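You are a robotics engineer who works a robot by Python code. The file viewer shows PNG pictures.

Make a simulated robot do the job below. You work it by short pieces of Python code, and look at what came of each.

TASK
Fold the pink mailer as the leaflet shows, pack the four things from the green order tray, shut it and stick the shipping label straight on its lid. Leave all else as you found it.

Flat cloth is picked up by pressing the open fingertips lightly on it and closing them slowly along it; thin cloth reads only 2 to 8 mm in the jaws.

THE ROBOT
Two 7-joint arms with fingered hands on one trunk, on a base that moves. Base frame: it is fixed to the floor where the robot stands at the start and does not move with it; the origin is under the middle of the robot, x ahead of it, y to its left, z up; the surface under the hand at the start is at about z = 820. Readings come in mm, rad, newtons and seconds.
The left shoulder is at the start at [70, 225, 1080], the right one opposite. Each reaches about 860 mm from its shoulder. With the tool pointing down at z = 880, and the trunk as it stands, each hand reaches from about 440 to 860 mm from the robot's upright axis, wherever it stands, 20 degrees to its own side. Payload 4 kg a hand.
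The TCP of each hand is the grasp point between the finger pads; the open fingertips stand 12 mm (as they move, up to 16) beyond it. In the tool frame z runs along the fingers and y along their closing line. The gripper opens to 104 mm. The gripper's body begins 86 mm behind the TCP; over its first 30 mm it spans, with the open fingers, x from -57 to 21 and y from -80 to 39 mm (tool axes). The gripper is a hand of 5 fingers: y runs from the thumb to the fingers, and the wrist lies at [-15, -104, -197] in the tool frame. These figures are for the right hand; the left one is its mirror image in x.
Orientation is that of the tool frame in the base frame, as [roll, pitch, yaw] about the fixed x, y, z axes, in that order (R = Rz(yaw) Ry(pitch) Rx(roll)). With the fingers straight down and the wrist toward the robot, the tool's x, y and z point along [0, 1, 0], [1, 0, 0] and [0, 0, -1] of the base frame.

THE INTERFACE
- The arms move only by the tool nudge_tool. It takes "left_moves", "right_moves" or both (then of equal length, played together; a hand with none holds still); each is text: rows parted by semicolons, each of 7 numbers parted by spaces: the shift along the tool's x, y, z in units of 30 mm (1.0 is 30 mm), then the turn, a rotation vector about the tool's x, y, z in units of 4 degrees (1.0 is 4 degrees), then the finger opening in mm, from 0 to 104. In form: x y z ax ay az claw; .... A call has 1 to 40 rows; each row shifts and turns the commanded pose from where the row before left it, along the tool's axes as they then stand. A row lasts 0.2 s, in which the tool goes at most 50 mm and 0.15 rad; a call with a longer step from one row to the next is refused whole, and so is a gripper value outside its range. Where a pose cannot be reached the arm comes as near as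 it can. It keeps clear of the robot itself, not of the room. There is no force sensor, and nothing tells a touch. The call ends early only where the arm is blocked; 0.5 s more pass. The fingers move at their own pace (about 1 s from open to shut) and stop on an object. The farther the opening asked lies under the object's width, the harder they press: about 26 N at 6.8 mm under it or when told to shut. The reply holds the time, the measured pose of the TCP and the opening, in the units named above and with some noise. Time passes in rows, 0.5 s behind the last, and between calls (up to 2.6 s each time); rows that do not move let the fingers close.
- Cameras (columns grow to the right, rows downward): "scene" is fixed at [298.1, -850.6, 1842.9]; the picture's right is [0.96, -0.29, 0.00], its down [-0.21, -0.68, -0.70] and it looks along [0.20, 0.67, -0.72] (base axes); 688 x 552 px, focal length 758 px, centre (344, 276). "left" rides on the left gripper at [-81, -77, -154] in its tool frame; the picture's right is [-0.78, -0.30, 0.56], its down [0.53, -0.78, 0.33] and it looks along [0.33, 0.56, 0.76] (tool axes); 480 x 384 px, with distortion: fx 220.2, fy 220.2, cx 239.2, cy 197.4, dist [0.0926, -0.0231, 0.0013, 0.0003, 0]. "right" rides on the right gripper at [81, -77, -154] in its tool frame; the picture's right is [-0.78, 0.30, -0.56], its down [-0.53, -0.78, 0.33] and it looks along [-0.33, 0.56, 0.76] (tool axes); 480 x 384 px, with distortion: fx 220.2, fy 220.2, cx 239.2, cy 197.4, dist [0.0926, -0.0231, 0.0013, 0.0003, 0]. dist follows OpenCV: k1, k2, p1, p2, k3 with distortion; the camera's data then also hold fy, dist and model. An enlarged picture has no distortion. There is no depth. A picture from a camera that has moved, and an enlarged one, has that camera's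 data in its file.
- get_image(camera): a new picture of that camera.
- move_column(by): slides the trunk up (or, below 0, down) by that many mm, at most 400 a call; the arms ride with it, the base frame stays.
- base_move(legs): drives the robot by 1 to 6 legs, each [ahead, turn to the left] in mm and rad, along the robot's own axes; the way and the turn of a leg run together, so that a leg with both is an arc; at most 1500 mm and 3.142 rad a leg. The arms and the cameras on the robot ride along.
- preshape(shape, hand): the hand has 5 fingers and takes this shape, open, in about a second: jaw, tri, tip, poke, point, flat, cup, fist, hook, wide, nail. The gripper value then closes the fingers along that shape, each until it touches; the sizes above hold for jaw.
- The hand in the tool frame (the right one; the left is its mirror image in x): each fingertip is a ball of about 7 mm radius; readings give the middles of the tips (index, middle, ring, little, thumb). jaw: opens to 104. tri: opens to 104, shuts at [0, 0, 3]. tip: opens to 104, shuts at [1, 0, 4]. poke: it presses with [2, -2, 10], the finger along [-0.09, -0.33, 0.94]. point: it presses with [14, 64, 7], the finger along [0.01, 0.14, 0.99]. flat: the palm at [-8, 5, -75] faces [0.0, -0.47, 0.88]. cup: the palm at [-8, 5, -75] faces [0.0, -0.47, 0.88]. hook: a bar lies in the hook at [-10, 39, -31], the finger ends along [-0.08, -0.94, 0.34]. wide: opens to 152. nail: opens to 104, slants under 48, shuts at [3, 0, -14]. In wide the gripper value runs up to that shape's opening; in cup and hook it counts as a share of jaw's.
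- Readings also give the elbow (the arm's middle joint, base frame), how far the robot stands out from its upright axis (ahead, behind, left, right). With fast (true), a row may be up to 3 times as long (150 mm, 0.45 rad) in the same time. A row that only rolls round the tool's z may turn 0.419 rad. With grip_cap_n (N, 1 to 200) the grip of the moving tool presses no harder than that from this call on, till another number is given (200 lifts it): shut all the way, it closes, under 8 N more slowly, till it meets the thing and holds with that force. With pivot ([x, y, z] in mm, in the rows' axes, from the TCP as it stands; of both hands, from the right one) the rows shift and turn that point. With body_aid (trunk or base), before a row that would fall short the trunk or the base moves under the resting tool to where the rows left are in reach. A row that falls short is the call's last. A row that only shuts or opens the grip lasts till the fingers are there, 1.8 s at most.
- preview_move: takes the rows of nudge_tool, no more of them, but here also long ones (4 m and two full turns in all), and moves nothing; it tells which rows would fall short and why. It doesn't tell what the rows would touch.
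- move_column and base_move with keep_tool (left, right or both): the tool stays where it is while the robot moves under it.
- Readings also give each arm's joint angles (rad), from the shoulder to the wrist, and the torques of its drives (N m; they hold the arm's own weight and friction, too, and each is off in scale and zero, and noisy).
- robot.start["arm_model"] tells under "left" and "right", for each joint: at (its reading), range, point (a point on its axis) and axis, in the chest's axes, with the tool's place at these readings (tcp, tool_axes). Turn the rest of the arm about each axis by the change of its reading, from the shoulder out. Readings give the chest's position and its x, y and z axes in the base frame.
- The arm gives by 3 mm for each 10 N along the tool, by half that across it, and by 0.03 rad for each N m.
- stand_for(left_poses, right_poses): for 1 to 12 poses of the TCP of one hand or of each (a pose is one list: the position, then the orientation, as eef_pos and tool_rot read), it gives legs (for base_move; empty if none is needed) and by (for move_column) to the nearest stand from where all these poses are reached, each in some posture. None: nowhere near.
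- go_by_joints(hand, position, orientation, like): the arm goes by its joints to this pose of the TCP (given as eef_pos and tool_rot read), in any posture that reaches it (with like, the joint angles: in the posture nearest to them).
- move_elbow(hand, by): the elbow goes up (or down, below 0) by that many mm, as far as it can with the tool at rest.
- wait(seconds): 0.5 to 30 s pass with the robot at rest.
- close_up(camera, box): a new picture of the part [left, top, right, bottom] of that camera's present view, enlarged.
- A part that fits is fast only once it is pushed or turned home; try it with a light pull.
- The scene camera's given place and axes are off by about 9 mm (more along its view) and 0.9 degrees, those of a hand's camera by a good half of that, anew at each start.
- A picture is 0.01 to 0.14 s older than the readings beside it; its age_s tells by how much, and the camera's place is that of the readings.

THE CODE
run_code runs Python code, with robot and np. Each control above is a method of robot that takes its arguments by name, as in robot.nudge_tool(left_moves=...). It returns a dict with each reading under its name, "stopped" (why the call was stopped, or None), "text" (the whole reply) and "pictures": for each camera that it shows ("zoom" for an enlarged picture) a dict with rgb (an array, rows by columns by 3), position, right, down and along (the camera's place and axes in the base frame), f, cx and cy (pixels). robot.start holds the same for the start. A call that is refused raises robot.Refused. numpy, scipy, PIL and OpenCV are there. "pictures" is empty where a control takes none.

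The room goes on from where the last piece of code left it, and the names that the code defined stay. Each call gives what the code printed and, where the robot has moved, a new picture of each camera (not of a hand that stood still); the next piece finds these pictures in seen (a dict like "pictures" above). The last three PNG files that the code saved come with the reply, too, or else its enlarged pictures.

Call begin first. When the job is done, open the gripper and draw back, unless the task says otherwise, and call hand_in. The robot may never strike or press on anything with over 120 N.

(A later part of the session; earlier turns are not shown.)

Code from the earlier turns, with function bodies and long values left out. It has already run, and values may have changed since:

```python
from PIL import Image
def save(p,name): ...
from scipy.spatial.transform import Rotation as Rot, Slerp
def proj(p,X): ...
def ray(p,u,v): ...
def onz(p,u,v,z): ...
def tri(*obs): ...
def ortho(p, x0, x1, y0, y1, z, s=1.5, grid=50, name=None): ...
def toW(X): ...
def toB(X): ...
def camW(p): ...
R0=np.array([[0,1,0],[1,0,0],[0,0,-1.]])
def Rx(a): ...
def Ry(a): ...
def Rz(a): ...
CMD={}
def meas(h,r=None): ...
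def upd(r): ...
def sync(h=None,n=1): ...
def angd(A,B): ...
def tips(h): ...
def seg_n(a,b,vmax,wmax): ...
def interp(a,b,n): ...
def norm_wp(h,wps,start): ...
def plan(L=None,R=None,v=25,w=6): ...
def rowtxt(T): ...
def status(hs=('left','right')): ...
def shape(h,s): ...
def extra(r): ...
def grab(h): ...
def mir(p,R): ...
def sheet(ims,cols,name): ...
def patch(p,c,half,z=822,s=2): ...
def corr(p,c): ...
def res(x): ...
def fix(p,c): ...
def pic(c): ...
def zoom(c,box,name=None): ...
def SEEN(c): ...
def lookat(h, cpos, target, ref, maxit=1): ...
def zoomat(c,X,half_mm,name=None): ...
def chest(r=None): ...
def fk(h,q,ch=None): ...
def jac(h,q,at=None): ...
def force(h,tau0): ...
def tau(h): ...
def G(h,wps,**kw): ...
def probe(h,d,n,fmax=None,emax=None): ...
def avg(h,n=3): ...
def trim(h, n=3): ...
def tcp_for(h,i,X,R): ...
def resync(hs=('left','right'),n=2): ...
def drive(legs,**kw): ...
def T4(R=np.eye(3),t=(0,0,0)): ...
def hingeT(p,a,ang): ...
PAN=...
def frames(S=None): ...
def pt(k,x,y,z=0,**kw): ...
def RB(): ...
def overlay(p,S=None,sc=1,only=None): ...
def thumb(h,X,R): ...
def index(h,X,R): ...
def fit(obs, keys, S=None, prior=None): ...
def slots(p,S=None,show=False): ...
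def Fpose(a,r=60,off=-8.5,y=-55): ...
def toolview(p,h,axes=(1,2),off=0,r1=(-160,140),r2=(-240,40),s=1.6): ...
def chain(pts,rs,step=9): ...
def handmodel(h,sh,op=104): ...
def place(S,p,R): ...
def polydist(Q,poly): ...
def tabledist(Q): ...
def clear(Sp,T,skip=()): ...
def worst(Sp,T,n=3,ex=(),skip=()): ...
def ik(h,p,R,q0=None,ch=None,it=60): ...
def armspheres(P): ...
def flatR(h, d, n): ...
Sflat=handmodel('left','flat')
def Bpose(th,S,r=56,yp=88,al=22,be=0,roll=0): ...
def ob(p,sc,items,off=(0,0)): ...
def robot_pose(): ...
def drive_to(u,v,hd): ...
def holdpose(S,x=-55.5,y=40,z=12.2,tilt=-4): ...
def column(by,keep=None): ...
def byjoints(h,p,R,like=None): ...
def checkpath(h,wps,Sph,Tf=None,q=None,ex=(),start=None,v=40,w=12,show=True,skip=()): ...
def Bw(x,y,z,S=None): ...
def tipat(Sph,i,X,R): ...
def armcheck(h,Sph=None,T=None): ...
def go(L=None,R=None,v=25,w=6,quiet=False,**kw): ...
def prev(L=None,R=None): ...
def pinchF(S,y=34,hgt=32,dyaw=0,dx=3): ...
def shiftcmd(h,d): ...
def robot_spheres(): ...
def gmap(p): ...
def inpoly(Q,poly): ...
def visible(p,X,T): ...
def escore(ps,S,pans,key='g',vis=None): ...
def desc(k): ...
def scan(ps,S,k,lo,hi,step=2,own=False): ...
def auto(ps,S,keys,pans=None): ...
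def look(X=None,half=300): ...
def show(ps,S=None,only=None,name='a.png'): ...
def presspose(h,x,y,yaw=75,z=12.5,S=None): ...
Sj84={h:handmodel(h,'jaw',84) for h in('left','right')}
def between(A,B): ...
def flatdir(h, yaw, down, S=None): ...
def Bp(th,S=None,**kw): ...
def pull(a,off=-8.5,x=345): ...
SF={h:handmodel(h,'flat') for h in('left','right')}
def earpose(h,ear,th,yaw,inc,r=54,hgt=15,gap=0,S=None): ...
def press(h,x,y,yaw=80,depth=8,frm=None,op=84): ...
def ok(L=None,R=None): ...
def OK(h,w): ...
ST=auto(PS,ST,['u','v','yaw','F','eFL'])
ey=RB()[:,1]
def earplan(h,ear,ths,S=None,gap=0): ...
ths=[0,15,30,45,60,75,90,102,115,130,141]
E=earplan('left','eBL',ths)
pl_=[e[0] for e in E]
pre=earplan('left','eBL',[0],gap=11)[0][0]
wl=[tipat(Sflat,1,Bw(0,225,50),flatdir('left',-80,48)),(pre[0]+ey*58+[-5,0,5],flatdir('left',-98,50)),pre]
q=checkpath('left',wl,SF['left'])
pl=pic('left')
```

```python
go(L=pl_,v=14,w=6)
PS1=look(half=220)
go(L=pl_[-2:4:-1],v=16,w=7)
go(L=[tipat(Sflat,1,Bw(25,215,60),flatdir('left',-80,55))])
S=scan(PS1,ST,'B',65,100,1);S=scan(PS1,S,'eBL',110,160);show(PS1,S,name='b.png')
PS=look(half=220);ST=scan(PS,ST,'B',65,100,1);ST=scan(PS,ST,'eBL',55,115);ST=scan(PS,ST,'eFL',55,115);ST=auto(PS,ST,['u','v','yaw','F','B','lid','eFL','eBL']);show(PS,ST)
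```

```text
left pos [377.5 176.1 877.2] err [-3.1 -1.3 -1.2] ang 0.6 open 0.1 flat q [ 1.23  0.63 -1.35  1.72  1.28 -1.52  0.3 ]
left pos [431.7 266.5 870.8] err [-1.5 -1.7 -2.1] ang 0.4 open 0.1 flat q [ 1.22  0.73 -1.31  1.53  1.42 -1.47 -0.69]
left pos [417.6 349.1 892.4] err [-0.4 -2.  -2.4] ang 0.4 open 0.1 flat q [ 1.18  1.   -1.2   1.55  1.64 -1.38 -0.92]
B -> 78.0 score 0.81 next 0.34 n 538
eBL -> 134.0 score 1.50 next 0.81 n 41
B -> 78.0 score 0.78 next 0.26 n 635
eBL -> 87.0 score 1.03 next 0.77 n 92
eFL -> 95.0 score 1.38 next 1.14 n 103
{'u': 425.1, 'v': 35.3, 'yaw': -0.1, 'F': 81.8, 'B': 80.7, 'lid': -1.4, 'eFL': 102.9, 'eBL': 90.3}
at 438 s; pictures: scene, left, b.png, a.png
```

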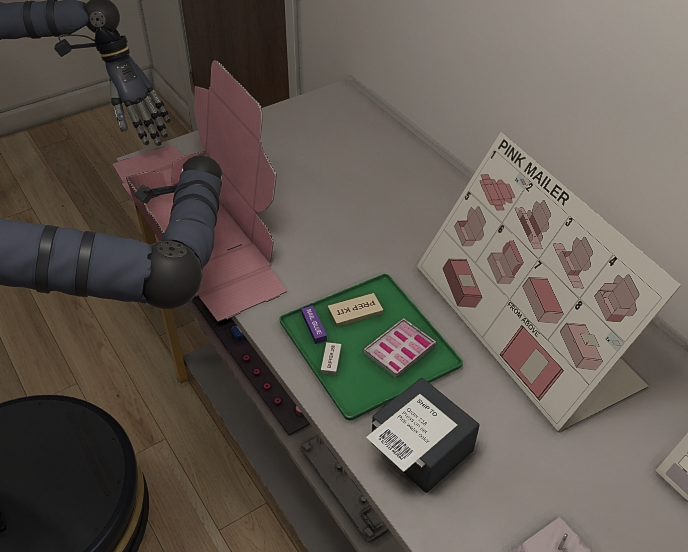

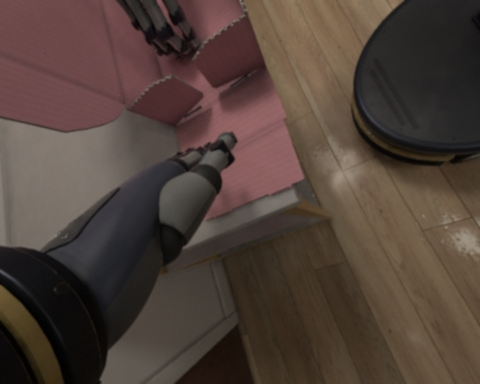

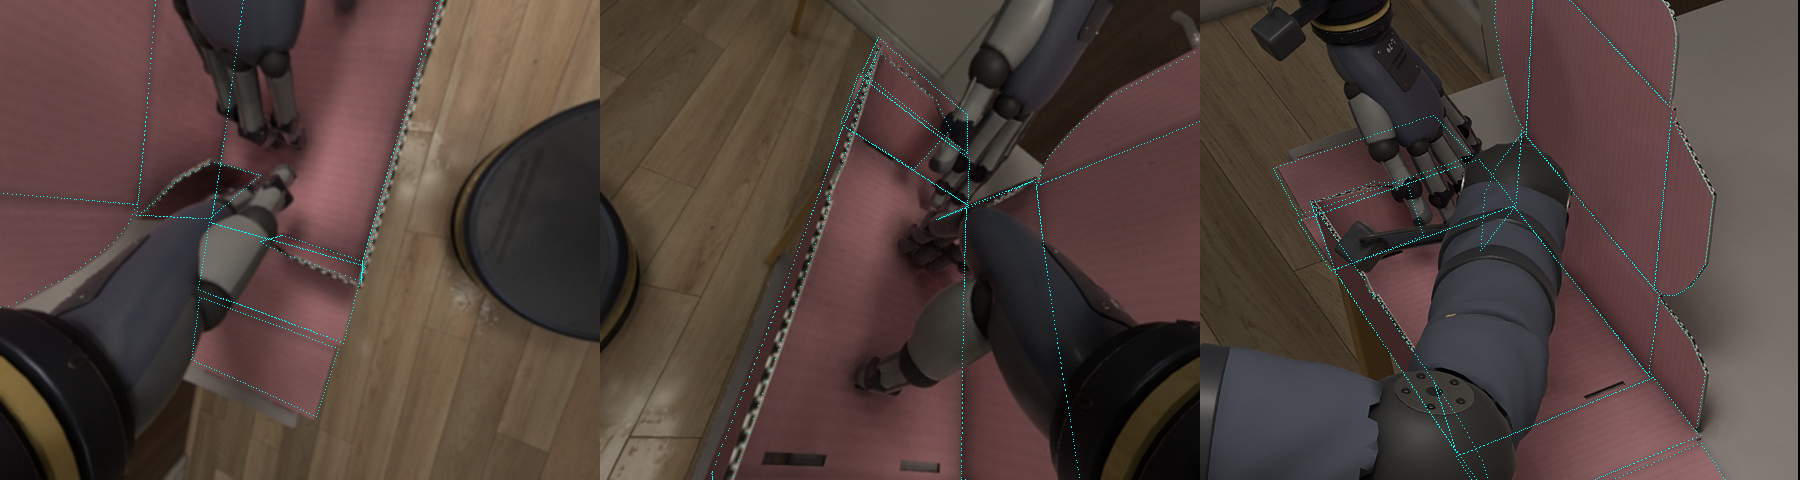

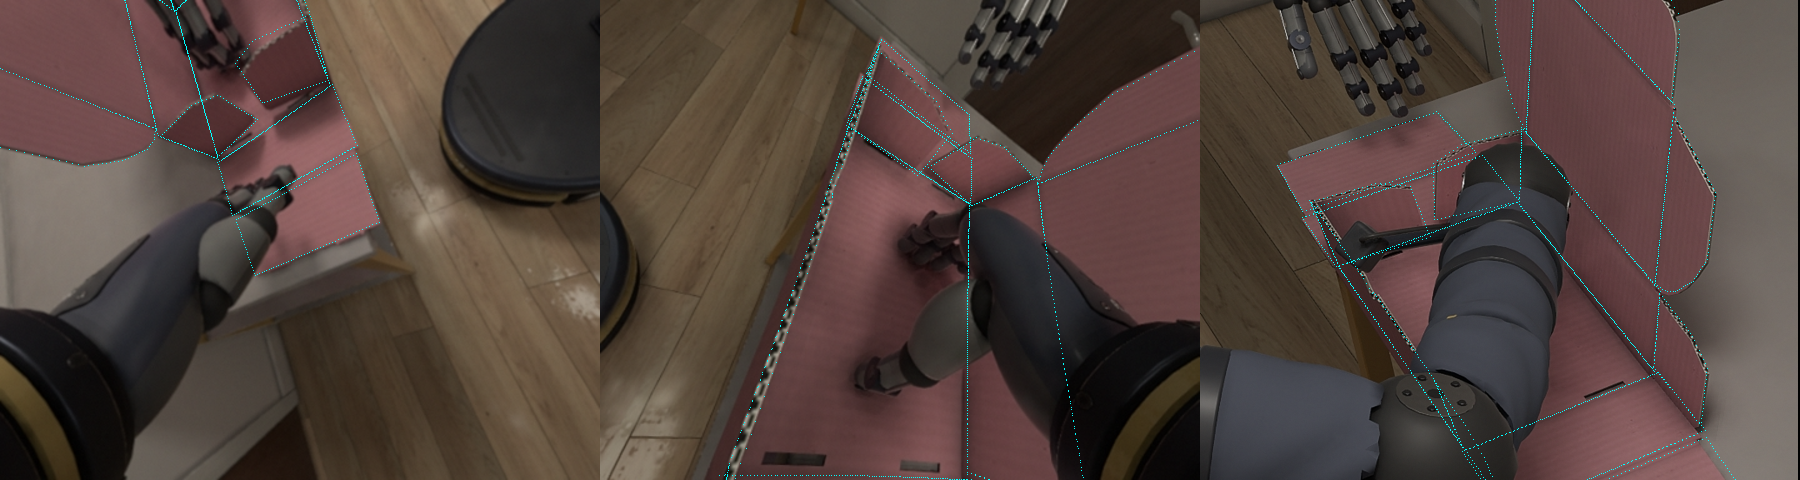

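```python
ST.update(u=420,v=32.7,yaw=-0.3,F=86,B=78.5,lid=2,eFL=95,eBL=87)
go(R=[(CMD['right'][0]+[0,0,110],),([380,-170,980],Rz(50)@R0)],L=[None,([400,280,990],Rz(-70)@R0)])
shape('left','jaw');shape('right','flat')
PS=look(half=260)
ST=fit(slots(PS[0])+slots(PS[1])+slots(PS[2]),['u','v','yaw'])
ST=auto(PS,ST,['F','B','lid','eFL','eBL']);show(PS,ST)
ph,Rh=presspose('left',-5,20,yaw=80)
print(worst(place(Sj84['left'],ph,Rh),frames(),ex=range(5),skip=('base',)))
```

```text
left pos [398.7 279.5 987.9] err [-1.3 -0.5 -2.1] ang 0.5 open 0.1 flat q [ 1.18  1.1  -1.05  1.8   1.8  -1.24 -0.61]
right pos [ 379.1 -171.   980.4] err [-0.9 -1.   0.4] ang 0.3 open 83.4 jaw q [ 1.5   1.19 -1.49  2.07  1.54 -0.95  0.02]
left jaw 98.8 [[-6.6, 55.7, 3.3], [11.4, 60.8, 4.3], [28.0, 66.4, -2.8], [44.1, 58.9, -21.1], [-9.2, -53.9, 2.8]] []
right flat 95.9 [[11.7, 94.9, -22.5], [-10.2, 102.4, -15.7], [-32.7, 95.7, -21.4], [-52.6, 71.9, -32.4], [46.0, 52.6, -45.8]] []
{'u': 421.6, 'v': 33.6, 'yaw': -0.7} res [-0.2 -0.6 -1.4 -1.5  0.5 -1.1  1.4 -1.4  1.4 -0.2  0.5 -0.2  0.8 -0.1 -0.2  0.1 -0.4 -1.  -1.  -0.7]
{'F': 84.1, 'B': 78.2, 'lid': 1.1, 'eFL': 94.2, 'eBL': 88.4}
[(14.8, 'table', 39), (30.1, 'B', 53), (34.8, 'eFL', 61)]
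at 443 s; pictures: scene, right, left, a.png
```

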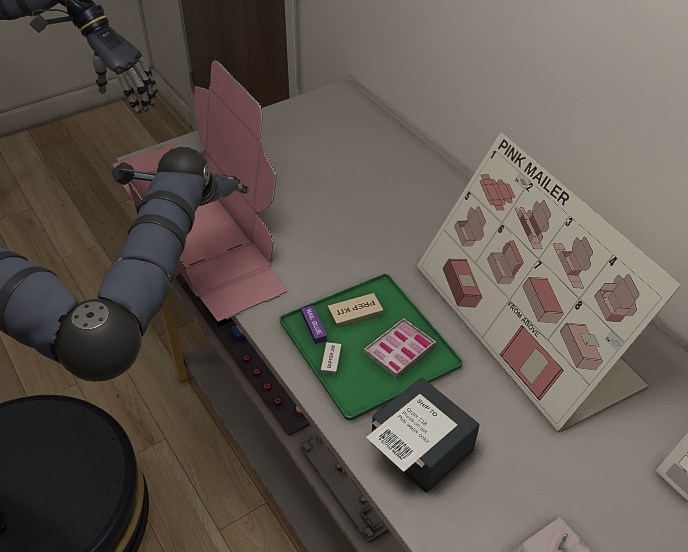

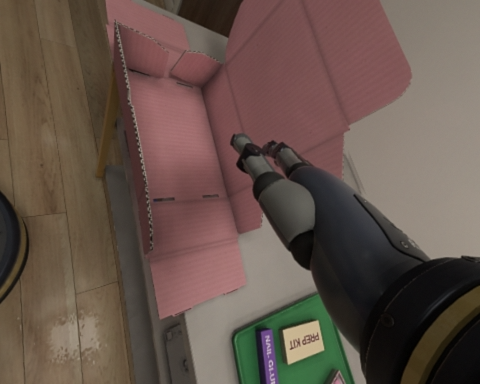

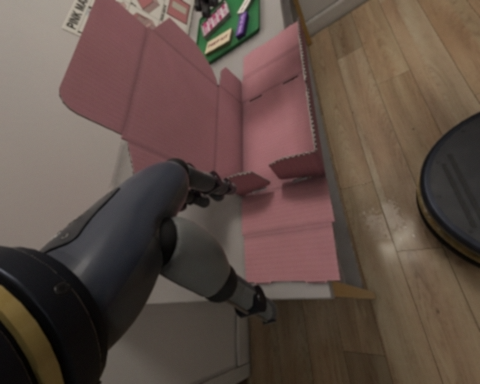

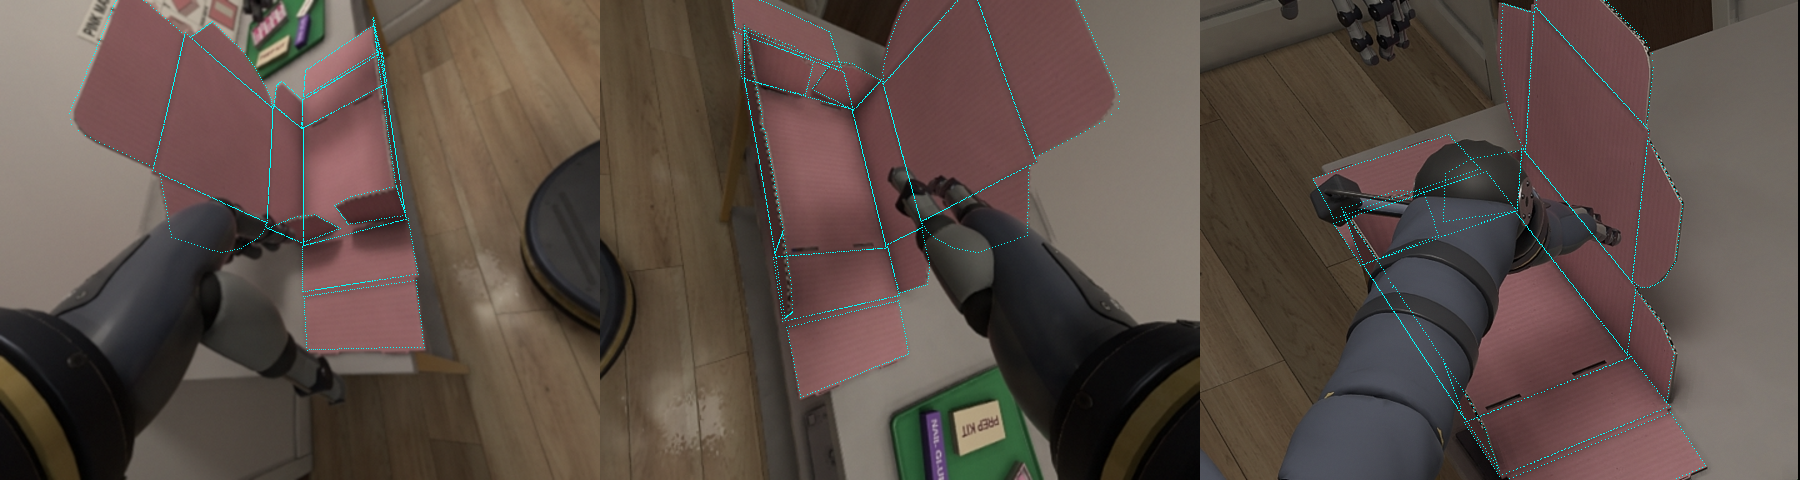

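```python
go(R=[(CMD['right'][0]+[-30,-60,0],)],quiet=True)
press('left',-5,22)
E=earplan('right','eFR',list(range(0,140,12))+[143]);print([e[1] for e in E]);pl_=[x[0] for x in E]
pre=earplan('right','eFR',[0],gap=14)[0][0]
wr=[(pre[0]+[10,-50,85],pre[1]),(pre[0]+[0,-40,10],pre[1]),pre]
checkpath('right',wr,SF['right']);print([between(place(SF['right'],*w),place(Sj84['left'],*meas('left'))) for w in pl_[-3:]]);ok(R=wr+pl_)
go(R=wr);go(R=pl_,v=14,w=6)
PS1=look(half=220)
go(R=[x[0] for x in earplan('right','eFR',[130,115,100,85,72,60])],v=16,w=7)
S=scan(PS1,ST,'eFR',110,160)
PS=look(half=220);ST=scan(PS,ST,'eFR',55,115);ST=fit(slots(PS[0])+slots(PS[1])+slots(PS[2]),['u','v','yaw']);ST=auto(PS,ST,['F','B','eFR']);show(PS,ST)
```

```text
left pos [416.   51.8 833.3] err [-0.8 -3.8  7.2] ang 0.2 open 82.9 jaw q [ 1.06  0.52 -1.3   1.57  1.44 -0.97 -0.52]
[2, 2, 2, 2, 1, 1, 1, 1, 1, 1, 1, 1, 1]
0 q [ 1.15  1.63 -1.34  2.43  1.41 -0.96  0.06] err 0.0 marg 0.09 (48.6, 'eFR', 1) (309.6, 'eFR', 20)
1 q [ 0.97  1.55 -1.47  2.39  1.09 -0.79  0.19] err 0.0 marg 0.09 (27.1, 'eFR', 1) (263.3, 'eFR', 20)
2 q [ 0.93  1.42 -1.46  2.42  0.93 -0.87  0.38] err 0.0 marg 0.09 (14.0, 'eFR', 2) (235.0, 'eFR', 20)
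[53.5, 42.5, 33.1]
right pos [ 226.1 -200.3  838.3] err [1.4 2.7 1.6] ang 0.3 open 95.9 flat q [ 1.12  1.4  -1.67  2.42  0.91 -0.84  0.42]
right pos [ 423.  -144.8  835.8] err [ 2.5  0.4 -0.9] ang 0.5 open 0.0 flat q [ 1.3   0.7  -1.56  1.4   1.87 -1.28 -1.42]
right pos [ 342.1 -214.6  836. ] err [ 2.2 -0.1 -0.7] ang 0.1 open 95.9 flat q [ 1.26  1.16 -1.62  1.93  1.58 -0.89 -0.54]
eFR -> 124.0 score 1.28 next 1.28 n 65
eFR -> 95.0 score 1.26 next 1.13 n 85
{'u': 420.9, 'v': 33.2, 'yaw': -1.8} res [-1.5 -0.1  0.1 -1.   0.2 -0.3 -0.2  0.6  1.2  1.9 -1.8 -1.2]
{'F': 86.7, 'B': 77.7, 'eFR': 95.6}
at 462 s; pictures: scene, right, left, a.png
```

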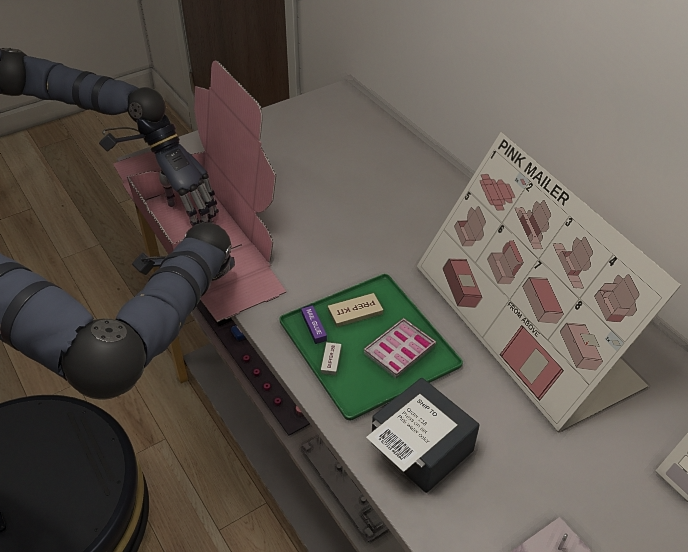

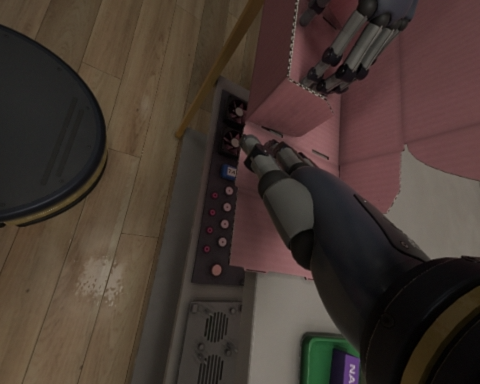

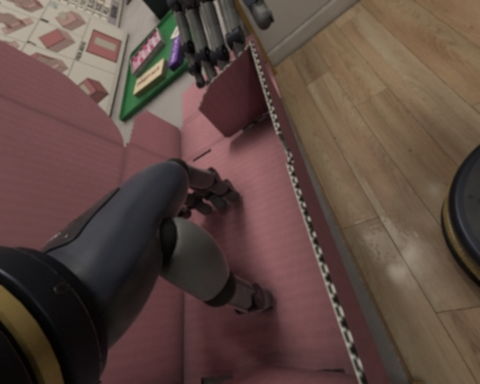

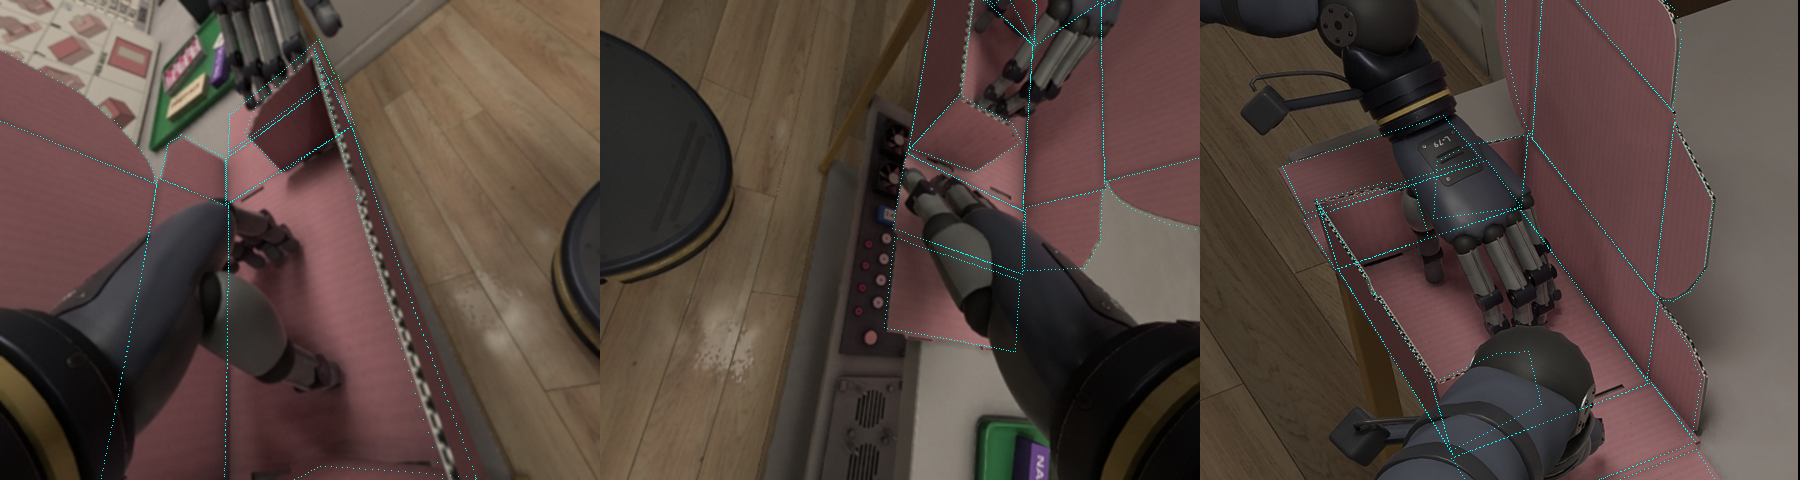

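```python
def earplan(h,ear,ths,S=None,gap=0):
    out=[]
    for th in ths:
        if ear[1]=='F': kw=dict(yaw=np.interp(th,[0,90,145],[45,85,118]),inc=48)
        else:
            A=[0,30,60,90,102,115,130,145]
            kw=dict(yaw=np.interp(th,A,[103,102,92,72,55,42,44,42]),inc=np.interp(th,A,[50,54,62,70,72,72,72,68]),r=np.interp(th,[0,60,90],[40,42,48]),hgt=np.interp(th,[0,70,92,112,135],[20,27,35,35,24]))
        out.append(earpose(h,ear,th,S=S,gap=gap,**kw))
    return out
ths=[0,15,30,45,60,75,90,102,115,130,137]
E=earplan('right','eBR',ths);print([e[1] for e in E]);pl_=[e[0] for e in E]
pre=earplan('right','eBR',[0],gap=11)[0][0];ey=RB()[:,1];Sr=SF['right']
wr=[tipat(Sr,1,Bw(0,-225,50),flatdir('right',80,48)),(pre[0]-ey*58+[-5,0,5],flatdir('right',98,50)),pre]
q=checkpath('right',wr,Sr)
checkpath('right',pl_[5:],Sr,Tf=lambda i:frames(dict(ST,eBR=ths[i+5])),q=q,start=(*pl_[4],104),skip=('eBR',),v=12,w=5)
print([between(place(Sr,*w),place(Sj84['left'],*meas('left'))) for w in pl_[-3:]]);ok(R=wr+pl_)
go(R=wr);go(R=pl_,v=14,w=6)
PS1=look(half=220)
go(R=pl_[-2:4:-1],v=16,w=7)
go(R=[tipat(Sr,1,Bw(25,-215,70),flatdir('right',80,55))])
S=scan(PS1,ST,'B',65,100,1);S=scan(PS1,S,'eBR',115,160)
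PS=look(half=220);ST=fit(slots(PS[0])+slots(PS[1])+slots(PS[2]),['u','v','yaw']);ST=scan(PS,ST,'B',65,100,1);ST=scan(PS,ST,'eBR',55,115);ST=auto(PS,ST,['F','B','lid','eFR','eBR']);show(PS,ST)
```

```text
[28, 0, 0, 0, 0, 1, 1, 1, 1, 1, 1]
0 q [ 1.16  1.19 -1.33  1.67  1.79 -1.16 -0.99] err 0.0 marg 0.66 (18.4, 'SR', 1) (211.4, 'table', 20)
1 q [ 1.29  0.53 -1.25  0.58  1.72 -1.5  -1.69] err 0.0 marg 0.50 (19.3, 'table', 1) (172.1, 'dR', 20)
2 q [ 1.28  0.43 -1.25  0.58  1.7  -1.5  -1.68] err 0.0 marg 0.51 (11.0, 'eBR', 28) (117.0, 'dR', 20)
0 q [ 1.22  0.76 -1.28  1.56  1.41 -1.49 -0.64] err 0.0 marg 0.52 (18.3, 'dR', 50) (119.4, 'dR', 20)
1 q [ 1.21  0.73 -1.25  1.64  1.34 -1.58 -0.35] err 0.0 marg 0.42 (18.6, 'eFR', 0) (123.8, 'dR', 20)
2 q [ 1.19  0.69 -1.23  1.71  1.29 -1.65  0.03] err 0.0 marg 0.36 (9.5, 'eFR', 4) (128.2, 'dR', 20)
3 q [ 1.18  0.66 -1.24  1.75  1.27 -1.66  0.32] err 0.0 marg 0.35 (9.5, 'eFR', 29) (134.9, 'dR', 20)
4 q [ 1.18  0.63 -1.26  1.71  1.26 -1.65  0.29] err 0.0 marg 0.35 (15.5, 'eFR', 28) (128.8, 'tuck', 20)
5 q [ 1.17  0.63 -1.26  1.73  1.24 -1.61  0.32] err 0.0 marg 0.40 (15.7, 'base', 1) (130.0, 'dR', 20)
[45.8, 35.7, 31.2]
right pos [ 548.  -234.7  843.9] err [ 0.5 -0.7 -1.5] ang 0.3 open 95.9 flat q [ 1.34  0.43 -1.46  0.55  1.89 -1.44 -1.71]
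right pos [ 377.9 -113.5  885.6] err [-0.9  0.2 -0.6] ang 0.4 open 0.0 flat q [ 1.49  0.66 -1.66  1.74  1.46 -1.37  0.37]
right pos [ 431.5 -202.3  883.7] err [ 0.7  0.2 -0.1] ang 0.2 open 0.0 flat q [ 1.46  0.79 -1.61  1.57  1.58 -1.33 -0.62]
right pos [ 406.2 -285.6  902.2] err [-1.1 -0.6 -2.6] ang 0.2 open 0.0 flat q [ 1.4   1.09 -1.5   1.63  1.75 -1.27 -0.86]
B -> 80.0 score 0.75 next 0.56 n 467
eBR -> 135.0 score 1.44 next 1.05 n 64
{'u': 421.1, 'v': 32.8, 'yaw': -2.1} res [ 0.  -2.3  1.4 -0.   0.2  0.9 -0.6 -1.5]
B -> 77.0 score 0.59 next 0.30 n 531
eBR -> 95.0 score 1.26 next 0.97 n 77
{'F': 86.6, 'B': 79.0, 'lid': -2.5, 'eFR': 100.6, 'eBR': 92.6}
at 475 s; pictures: scene, right, a.png
```

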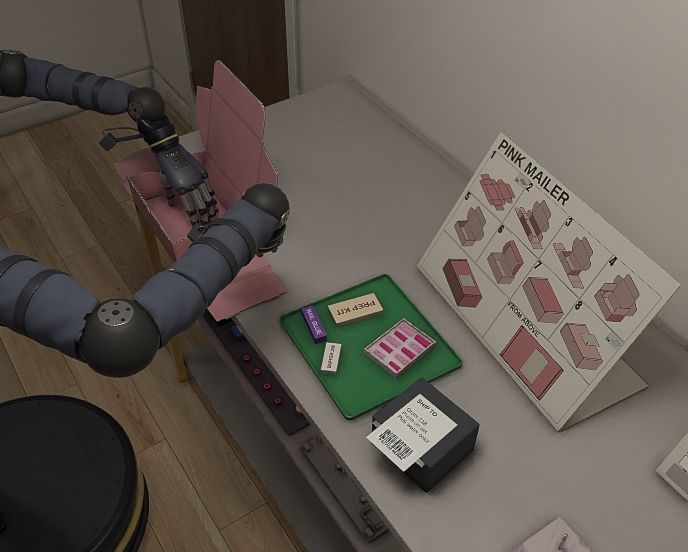

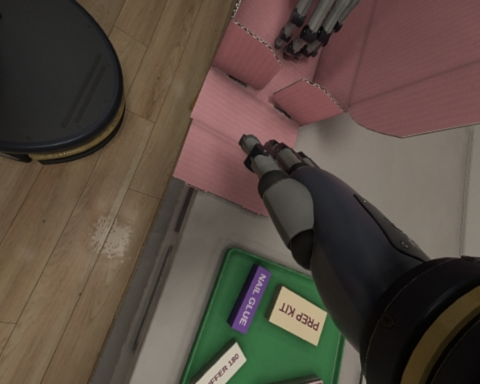

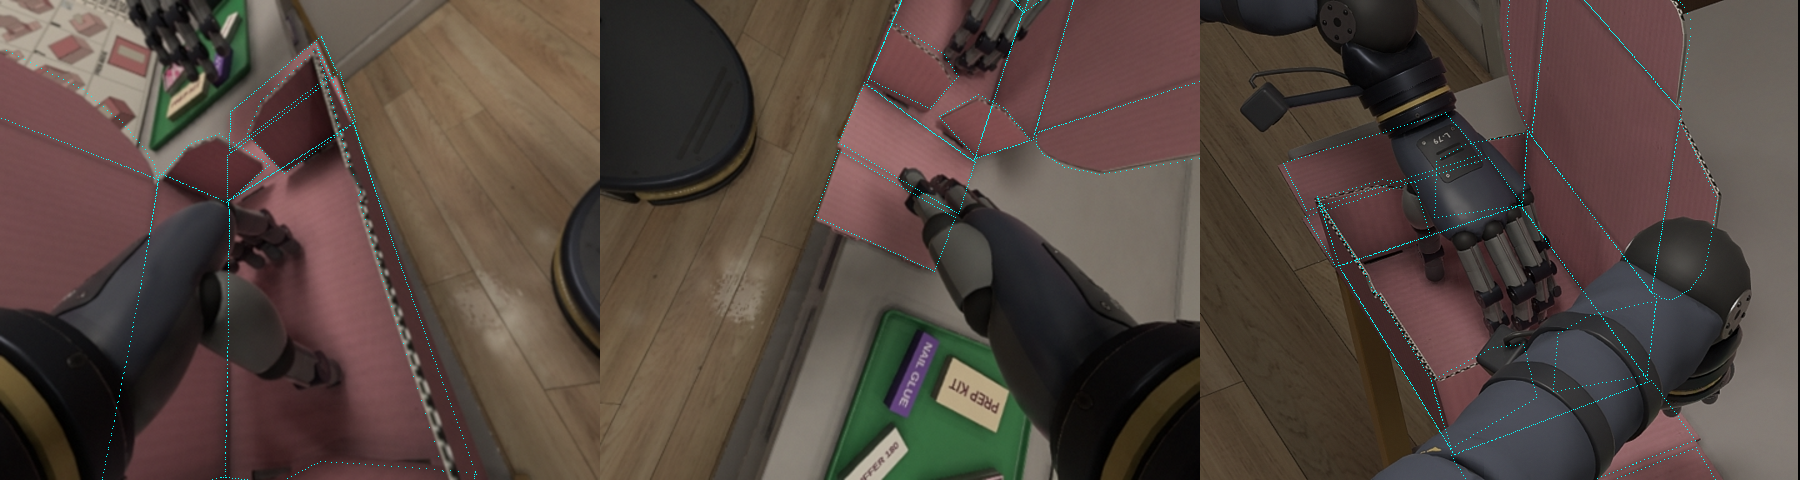

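```python
ST.update(B=78,lid=0,eFR=98)
def touch(Sph,p,R,T,pans,n,gap=0,back=30,idx=None):
    p=p-n*back
    for i in range(60):
        Sp=place(Sph if idx is None else Sph[idx],p,R)
        d=np.min([polydist((Sp[:,:3]-T[k][:3,3])@T[k][:3,:3],PAN[k][3]) for k in pans],0)-Sp[:,3]-1.3
        if abs(d.min()-gap)<0.1: break
        p=p+n*(d.min()-gap)*0.9
    return (p,R),int(d.argmin())
def liftpose(h,a,gap=0,x=-56,r=62,yaw=35,S=None):
    sd='R' if h=='right' else 'L';s=-1 if h=='right' else 1;S=dict(S or ST);S['S'+sd]=a;T=frames(S);A=T['S'+sd]
    up=np.interp(a,[0,40,90],[6,0,-15]);d=Rz(S['yaw']-s*yaw)@np.array([np.cos(np.radians(up)),0,np.sin(np.radians(up))])
    R=flatR(h,d,Rz(S['yaw'])@np.array([0,-s,0.]));X=(A@[x,s*(120+r),0,1])[:3]
    return touch(SF[h],X-R@SF[h][0,:3]*0.5-R@SF[h][1,:3]*0.5,R,T,['S'+sd,'t'+sd,'I'+sd],A[:3,2],gap,back=40)
an=[0,10,20,30,45,60,75,90];q=None
for a in an:
    (p,R),i=liftpose('right',a);T=frames(dict(ST,SR=a));Sp=place(Sr,p,R);q,e,m,P=ik('right',p,R,q)
    print(a,i,((Sp[i,:3]-T['SR'][:3,3])@T['SR'][:3,:3]).round(0),q.round(2),round(e,1),round(m,2),worst(Sp,T,2,skip=('SR','tR','IR')),worst(armspheres(P),T,1))
pre=liftpose('right',0,gap=10)[0];ex=RB()[:,0]
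wr=[tipat(Sr,1,Bw(-90,-230,100),flatdir('right',60,40)),(pre[0]-ex*60+[0,0,40],pre[1]),(pre[0]-ex*50,pre[1]),pre]
checkpath('right',wr,Sr);print(prev(R=wr+[liftpose('right',a)[0] for a in an]))
```

```text
0 0 [ -64. -183.   -8.] [-0.42  0.53 -0.17  1.67  2.61 -0.78 -0.81] 0.0 0.25 [(4.5, 'table', 1), (55.2, 'base', 0)] [(197.9, 'IR', 20)]
10 0 [ -64. -185.   -8.] [-0.45  0.57 -0.16  1.74  2.61 -0.73 -0.75] 0.0 0.26 [(4.9, 'table', 1), (56.8, 'base', 0)] [(202.9, 'IR', 20)]
20 0 [ -63. -186.   -8.] [-0.47  0.6  -0.15  1.8   2.6  -0.67 -0.69] 0.0 0.27 [(5.2, 'table', 1), (55.1, 'base', 1)] [(208.6, 'IR', 20)]
30 0 [ -63. -188.   -8.] [-0.49  0.64 -0.15  1.87  2.59 -0.61 -0.62] 0.0 0.28 [(7.7, 'table', 1), (53.1, 'base', 1)] [(215.0, 'IR', 20)]
45 0 [ -62. -190.   -8.] [-0.51  0.71 -0.16  1.99  2.57 -0.49 -0.51] 0.0 0.29 [(15.8, 'table', 2), (48.8, 'base', 2)] [(224.5, 'IR', 20)]
60 0 [ -61. -192.   -8.] [-0.5   0.82 -0.22  2.11  2.55 -0.32 -0.36] 0.0 0.31 [(23.0, 'table', 2), (39.1, 'base', 2)] [(232.3, 'IR', 20)]
75 0 [ -60. -193.   -8.] [-0.43  0.95 -0.33  2.22  2.53 -0.13 -0.2 ] 0.0 0.3 [(24.5, 'eFR', 1), (26.5, 'F', 2)] [(237.4, 'table', 20)]
90 1 [ -53. -170.   -8.] [-0.2   1.11 -0.6   2.3   2.26  0.09  0.24] 0.0 0.22 [(7.5, 'eFR', 1), (9.8, 'F', 2)] [(240.4, 'table', 20)]
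0 q [ 1.08  1.68 -1.36  2.25  1.76 -0.79 -0.57] err 0.0 marg 0.26 (69.2, 'IR', 1) (263.3, 'table', 20)
1 q [-0.66  0.54 -0.08  1.87  2.61 -0.77 -0.84] err 207.5 marg 0.00 (18.4, 'SR', 2) (211.2, 'table', 20)
2 q [-0.56  0.5  -0.13  1.7   2.62 -0.84 -0.89] err 0.0 marg 0.24 (22.1, 'SR', 1) (244.5, 'IR', 20)
3 q [-0.41  0.52 -0.18  1.63  2.62 -0.81 -0.83] err 0.0 marg 0.24 (4.5, 'table', 1) (199.4, 'IR', 20)
every row is in reach
at 475 s; pictures: scene
```

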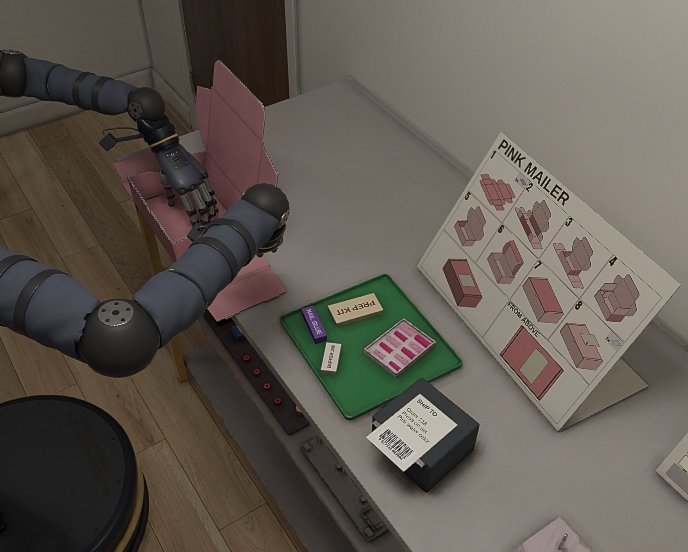

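```python
def liftpose(h,a,gap=0,x=-59,r=58,yaw=40,roll=0,up=0,S=None):
    sd='R' if h=='right' else 'L';s=-1 if h=='right' else 1;S=dict(S or ST);S['S'+sd]=a;T=frames(S);A=T['S'+sd]
    d=Rz(S['yaw']-s*yaw)@np.array([np.cos(np.radians(up)),0,np.sin(np.radians(up))])
    R=flatR(h,d,Rot.from_rotvec(-s*d*np.radians(roll)).apply([0,0,-1.]));X=(A@[x,s*(120+r),0,1])[:3]
    return touch(SF[h],X-R@SF[h][1,:3],R,T,['S'+sd,'t'+sd,'I'+sd],A[:3,2],gap,back=40)
for yaw,roll in((35,0),(45,0),(45,15),(55,0)):
  q=np.array([1.1,1.2,-1.5,2.2,0.5,-0.9,0.5])
  for a,up in((0,2),(20,0),(45,-8),(70,-18),(90,-25)):
    (p,R),i=liftpose('right',a,yaw=yaw,roll=roll,up=up);T=frames(dict(ST,SR=a));Sp=place(Sr,p,R);q,e,m,P=ik('right',p,R,q)
    print(yaw,roll,a,i,((Sp[i,:3]-T['SR'][:3,3])@T['SR'][:3,:3]).round(0),q.round(2),round(e,1),round(m,2),worst(Sp,T,1,skip=('SR','tR','IR')),worst(armspheres(P),T,1))
```

```text
35 0 0 39 [ -72. -187.   -9.] [ 0.48  1.17 -1.66  1.9  -1.6  -0.75  2.49] 0.0 0.51 [(11.3, 'table', 2)] [(194.2, 'IR', 20)]
35 0 20 1 [ -59. -178.   -8.] [ 0.59  1.24 -1.74  2.01 -1.49 -0.72  2.41] 0.0 0.51 [(14.4, 'table', 2)] [(197.0, 'IR', 20)]
35 0 45 0 [ -81. -168.   -8.] [ 0.67  1.34 -1.71  2.2  -1.11 -0.58  2.08] 0.0 0.31 [(30.7, 'table', 2)] [(207.1, 'IR', 20)]
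35 0 70 0 [ -81. -173.   -8.] [ 0.76  1.39 -1.64  2.37 -0.39 -0.55  1.49] 0.0 0.14 [(21.1, 'F', 0)] [(219.7, 'IR', 20)]
35 0 90 0 [ -82. -178.   -8.] [ 0.83  1.35 -1.57  2.46  0.08 -0.69  1.14] 0.0 0.06 [(3.5, 'F', 0)] [(232.2, 'IR', 20)]
45 0 0 39 [ -70. -189.   -9.] [-0.4   0.85 -0.31  1.81 -0.39  0.37  0.92] 0.0 0.71 [(7.2, 'table', 2)] [(193.0, 'IR', 20)]
45 0 20 1 [ -59. -178.   -8.] [-0.35  1.05 -0.46  1.91  0.16  0.26  0.51] 0.0 0.6 [(10.9, 'table', 2)] [(196.7, 'IR', 20)]
45 0 45 1 [ -59. -178.   -8.] [-0.34  1.2  -0.44  2.11  0.28  0.02  0.51] 0.0 0.41 [(31.0, 'table', 2)] [(207.3, 'IR', 20)]
45 0 70 0 [ -83. -174.   -7.] [ 0.57  1.43 -1.35  2.28 -0.12 -0.25  1.17] 0.0 0.23 [(21.0, 'F', 0)] [(219.2, 'IR', 20)]
45 0 90 0 [ -83. -178.   -7.] [ 0.85  1.39 -1.52  2.37  0.39 -0.45  0.77] 0.0 0.15 [(3.0, 'F', 0)] [(234.4, 'IR', 20)]
45 15 0 39 [ -70. -189.   -9.] [-0.22  1.05 -0.64  1.79  0.24  0.41  0.67] 0.0 0.72 [(7.9, 'table', 2)] [(190.0, 'IR', 20)]
45 15 20 0 [ -82. -171.   -7.] [ 0.34  1.27 -1.36  1.89  0.98  0.5   0.12] 0.0 0.62 [(8.8, 'table', 2)] [(190.3, 'IR', 20)]
45 15 45 0 [ -82. -174.   -7.] [ 0.66  1.38 -1.63  2.08  1.35  0.32 -0.15] 0.0 0.43 [(22.5, 'table', 3)] [(203.8, 'IR', 20)]
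45 15 70 0 [ -82. -179.   -7.] [ 1.18  1.42 -2.01  2.26  2.62  0.19 -1.28] 0.0 0.24 [(22.7, 'F', 0)] [(220.7, 'IR', 20)]
45 15 90 0 [ -82. -183.   -7.] [ 1.92  1.26 -2.57  2.37  2.86  0.34 -1.4 ] 100.8 0.0 [(3.4, 'F', 0)] [(225.5, 'IR', 20)]
55 0 0 39 [ -68. -191.   -9.] [ 0.3   1.19 -1.24  1.68  0.5   0.58  0.3 ] 0.0 0.83 [(1.3, 'table', 3)] [(164.2, 'table', 20)]
55 0 20 1 [ -59. -178.   -8.] [ 0.61  1.27 -1.59  1.79  0.72  0.55  0.16] 0.0 0.73 [(3.5, 'table', 3)] [(167.1, 'table', 20)]
55 0 45 1 [ -59. -178.   -8.] [ 0.74  1.38 -1.62  1.98  0.68  0.29  0.25] 0.0 0.53 [(28.4, 'table', 3)] [(186.2, 'table', 20)]
55 0 70 1 [ -59. -178.   -8.] [ 1.32  1.41 -2.08  2.16  0.84 -0.    0.22] 0.0 0.35 [(22.6, 'F', 0)] [(212.7, 'table', 20)]
55 0 90 1 [ -59. -178.   -8.] [ 0.94  1.4  -1.54  2.25  1.03 -0.33  0.08] 0.0 0.26 [(3.8, 'F', 0)] [(228.7, 'table', 20)]
at 475 s; pictures: none, as the robot has not moved
```

```python
SN={h:handmodel(h,'nail',46) for h in('left','right')}
def sidestate(h,a,phi,S=None):
    sd='R' if h=='right' else 'L';return dict(S or ST,**{'S'+sd:a,'t'+sd:phi/2,'I'+sd:phi/2})
def hookpose(h,a,phi,x=None,r=59,off=-8.5,S=None):
    sd='R' if h=='right' else 'L';s=-1 if h=='right' else 1;S=sidestate(h,a,phi,S)
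    x=np.interp(a,[15,50],[-60,-12]) if x is None else x
    tilt=np.interp(a+phi,[0,45,90,130,170],[-33,-22,-10,-8,-18])
    return tipat(SN[h],4,(frames(S)['I'+sd]@[x,s*(199+r),off,1])[:3],Rz(S['yaw']-s*90)@Ry(tilt)@R0)
seq=[(a,0) for a in range(0,91,10)]+[(91,p) for p in(15,30,45,60)]
hold=place(Sj84['left'],*meas('left'));q=None
for a,ph_ in seq[::2]+seq[-1:]:
    p,R=hookpose('right',a,ph_);T=frames(sidestate('right',a,ph_));Sp=place(SN['right'],p,R);q,e,m,P=ik('right',p,R,q)
    print(a,ph_,q.round(2),round(e,1),round(m,2),worst(Sp,T,2,ex=(4,)),worst(armspheres(P),T,1),between(Sp,hold),Sp[5].round(0))
wr=[(hookpose('right',0,0,r=88,off=110)[0],hookpose('right',45,0)[1],46),hookpose('right',0,0,r=88,off=40),hookpose('right',0,0,r=88,off=-14),hookpose('right',0,0,off=-14)]
checkpath('right',wr[:1],Sr);checkpath('right',wr[1:],SN['right'],start=(*wr[0],));print(prev(R=wr+[hookpose('right',*s) for s in seq]))
```

```text
0 0 [ 0.69  1.08 -1.12  1.47  2.57 -1.07 -1.82] 0.0 0.29 [(5.1, 'IR', 62), (16.5, 'tR', 0)] [(84.1, 'table', 20)] 161.9 [ 361. -384.  926.   38.]
20 0 [ 0.9   1.15 -1.26  1.6   2.53 -1.   -1.66] 0.0 0.33 [(7.8, 'IR', 61), (31.1, 'table', 63)] [(137.8, 'table', 20)] 153.5 [ 369. -369.  987.   38.]
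40 0 [ 1.04  1.08 -1.25  1.62  2.37 -1.02 -1.41] 0.0 0.49 [(11.1, 'IR', 61), (46.3, 'tR', 0)] [(155.3, 'IR', 20)] 133.1 [ 397. -337. 1042.   38.]
60 0 [ 1.12  0.99 -1.21  1.66  2.17 -1.04 -1.15] 0.0 0.69 [(14.6, 'IR', 61), (59.6, 'tR', 0)] [(156.5, 'IR', 20)] 107.3 [ 413. -290. 1087.   38.]
80 0 [ 1.17  0.88 -1.2   1.71  1.98 -1.06 -0.9 ] 0.0 0.8 [(13.3, 'IR', 48), (58.6, 'tR', 63)] [(158.6, 'IR', 20)] 74.8 [ 415. -231. 1117.   38.]
91 15 [ 1.2   0.77 -1.2   1.71  1.84 -1.08 -0.74] 0.0 0.8 [(11.9, 'IR', 39), (50.0, 'tR', 63)] [(143.0, 'dR', 20)] 45.9 [ 417. -178. 1127.   38.]
91 45 [ 1.19  0.7  -1.23  1.69  1.79 -1.04 -0.7 ] 0.0 0.82 [(13.9, 'IR', 39), (37.6, 'tR', 63)] [(126.6, 'dR', 20)] 19.2 [ 418. -149. 1114.   38.]
91 60 [ 1.16  0.69 -1.24  1.68  1.83 -0.96 -0.76] 0.0 0.83 [(7.5, 'IR', 63), (30.9, 'tR', 63)] [(116.5, 'dR', 20)] 7.2 [ 418. -148. 1096.   38.]
0 q [ 1.03  1.27 -1.19  1.72  2.42 -1.11 -1.42] err 0.0 marg 0.44 (75.5, 'dR', 3) (225.0, 'table', 20)
0 q [ 0.8   1.19 -1.17  1.52  2.64 -1.13 -1.78] err 0.0 marg 0.22 (35.6, 'IR', 4) (129.3, 'table', 20)
1 q [ 0.67  1.09 -1.09  1.4   2.59 -1.15 -1.87] err 0.0 marg 0.25 (5.3, 'IR', 39) (80.5, 'table', 20)
2 q [ 0.68  1.07 -1.11  1.46  2.57 -1.08 -1.83] err 0.0 marg 0.30 (5.3, 'IR', 39) (79.2, 'table', 20)
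every row is in reach
at 475 s; pictures: scene
```

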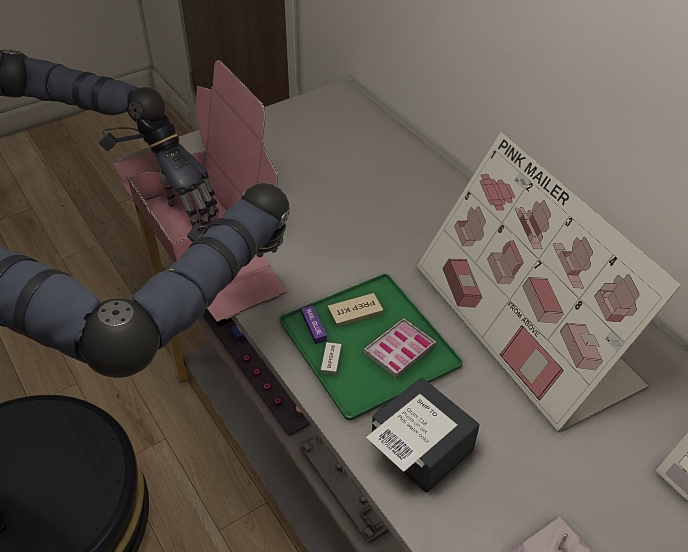

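```python
go(R=[(wr[0][0],wr[0][1])]);shape('right','nail');go(R=[(None,None,46)],quiet=True)
go(R=wr[1:],v=15)
print(tips('right')[4],pt('IR',-60,-258,-14))
zoomat('right',tips('right')[4]+[0,20,10],70,'b.png')
go(R=[hookpose('right',a,0) for a in(0,8,16,24,32,40)],v=12)
PS=look(half=260);S=scan(PS,ST,'SR',20,55);S=auto(PS,S,['SR','tR','IR']);show(PS,S)
```

```text
right pos [ 353.1 -218.4  935.7] err [ 0.6 -0.3  0.1] ang 0.4 open 0.0 flat q [ 1.14  1.28 -1.34  1.72  2.47 -1.08 -1.46]
right nail 97.2 [[1.4, 56.0, 3.4], [-9.1, -4.5, -41.8], [-24.4, -7.0, -49.2], [-37.2, -8.4, -55.3], [9.2, -52.4, 3.7]] []
right pos [ 354.2 -189.6  811.9] err [ 0.7 -0.4  0.3] ang 0.3 open 43.4 nail q [ 0.69  1.06 -1.12  1.45  2.57 -1.08 -1.82]
[ 351.985 -222.202  807.373] [ 351.804 -222.869  807.6  ]
right pos [ 389.6 -163.   901.4] err [ 0.8  0.4 -0.6] ang 0.3 open 44.9 nail q [ 0.97  1.06 -1.17  1.6   2.33 -1.04 -1.39]
SR -> 36.0 score 1.12 next 1.05 n 253
{'SR': 34.4, 'tR': 7.2, 'IR': 6.4}
at 485 s; pictures: scene, right, b.png, a.png
```

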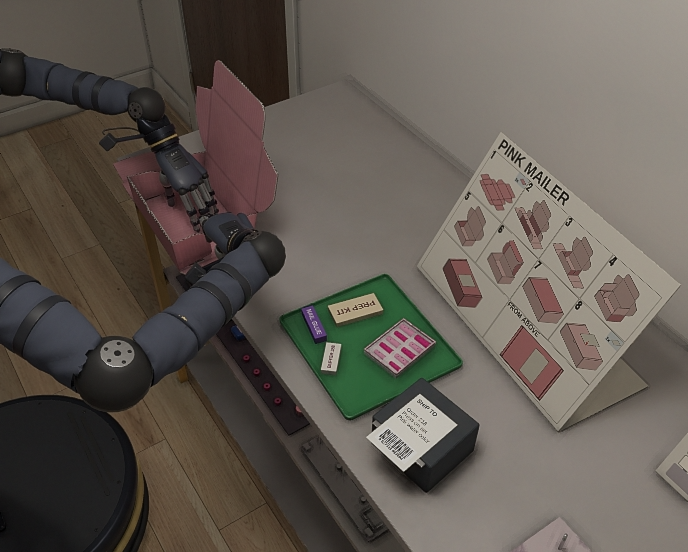

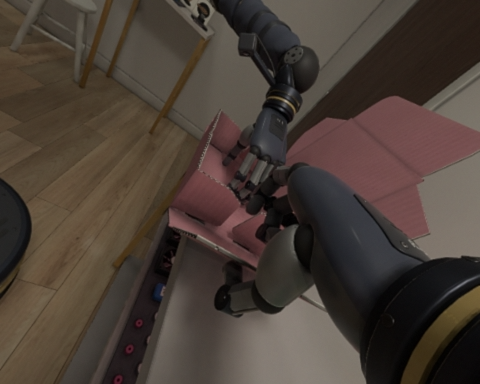

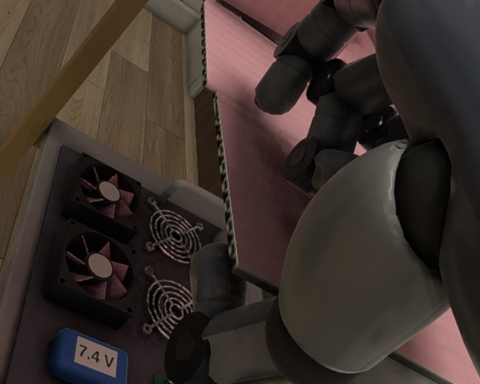

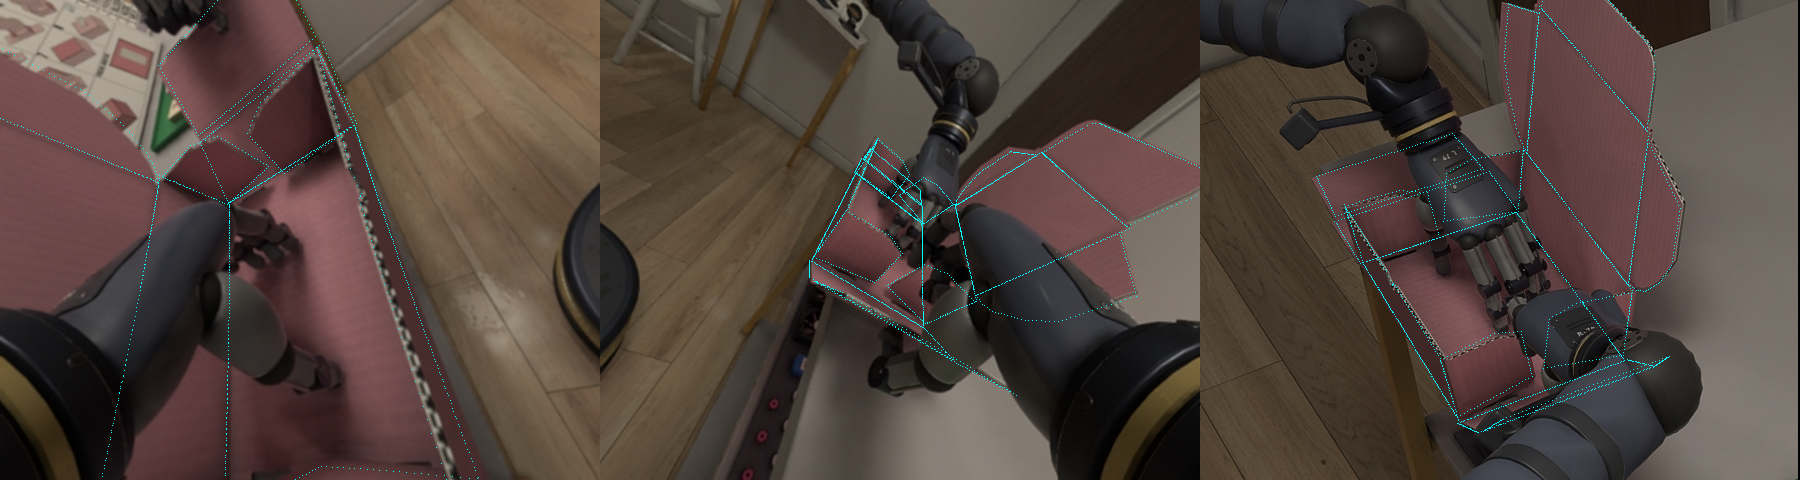

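```python
seq=[(45,15),(55,17),(65,20),(75,22),(85,25),(90,32),(91,44),(91,55)]
wr=[hookpose('right',a,p,r=56) for a,p in seq]
for (a,p_),(p,R) in zip(seq,wr): print(worst(place(SN['right'],p,R),frames(sidestate('right',a,p_)),1,ex=(4,)),between(place(SN['right'],p,R),hold),end=' ')
ok(R=wr);go(R=wr,v=12)
PS=look(half=240);S=auto(PS,sidestate('right',90,55),['SR','tR','IR','F','B']);show(PS,S)
```

```text
[(12.9, 'IR', 61)] 116.2 [(13.2, 'IR', 48)] 98.8 [(11.4, 'IR', 48)] 79.5 [(10.3, 'IR', 48)] 62.2 [(9.6, 'IR', 39)] 45.7 [(9.4, 'IR', 39)] 31.1 [(10.7, 'IR', 39)] 20.1 [(9.8, 'IR', 63)] 11.6 right pos [409.5  -7.  929.9] err [1.3 0.5 0.1] ang 0.4 open 44.9 nail q [ 1.24  0.71 -1.35  1.67  1.89 -0.92 -0.78]
{'SR': 91.5, 'tR': 53.6, 'IR': 9.4, 'F': 86.5, 'B': 77.2}
at 489 s; pictures: scene, right, a.png
```

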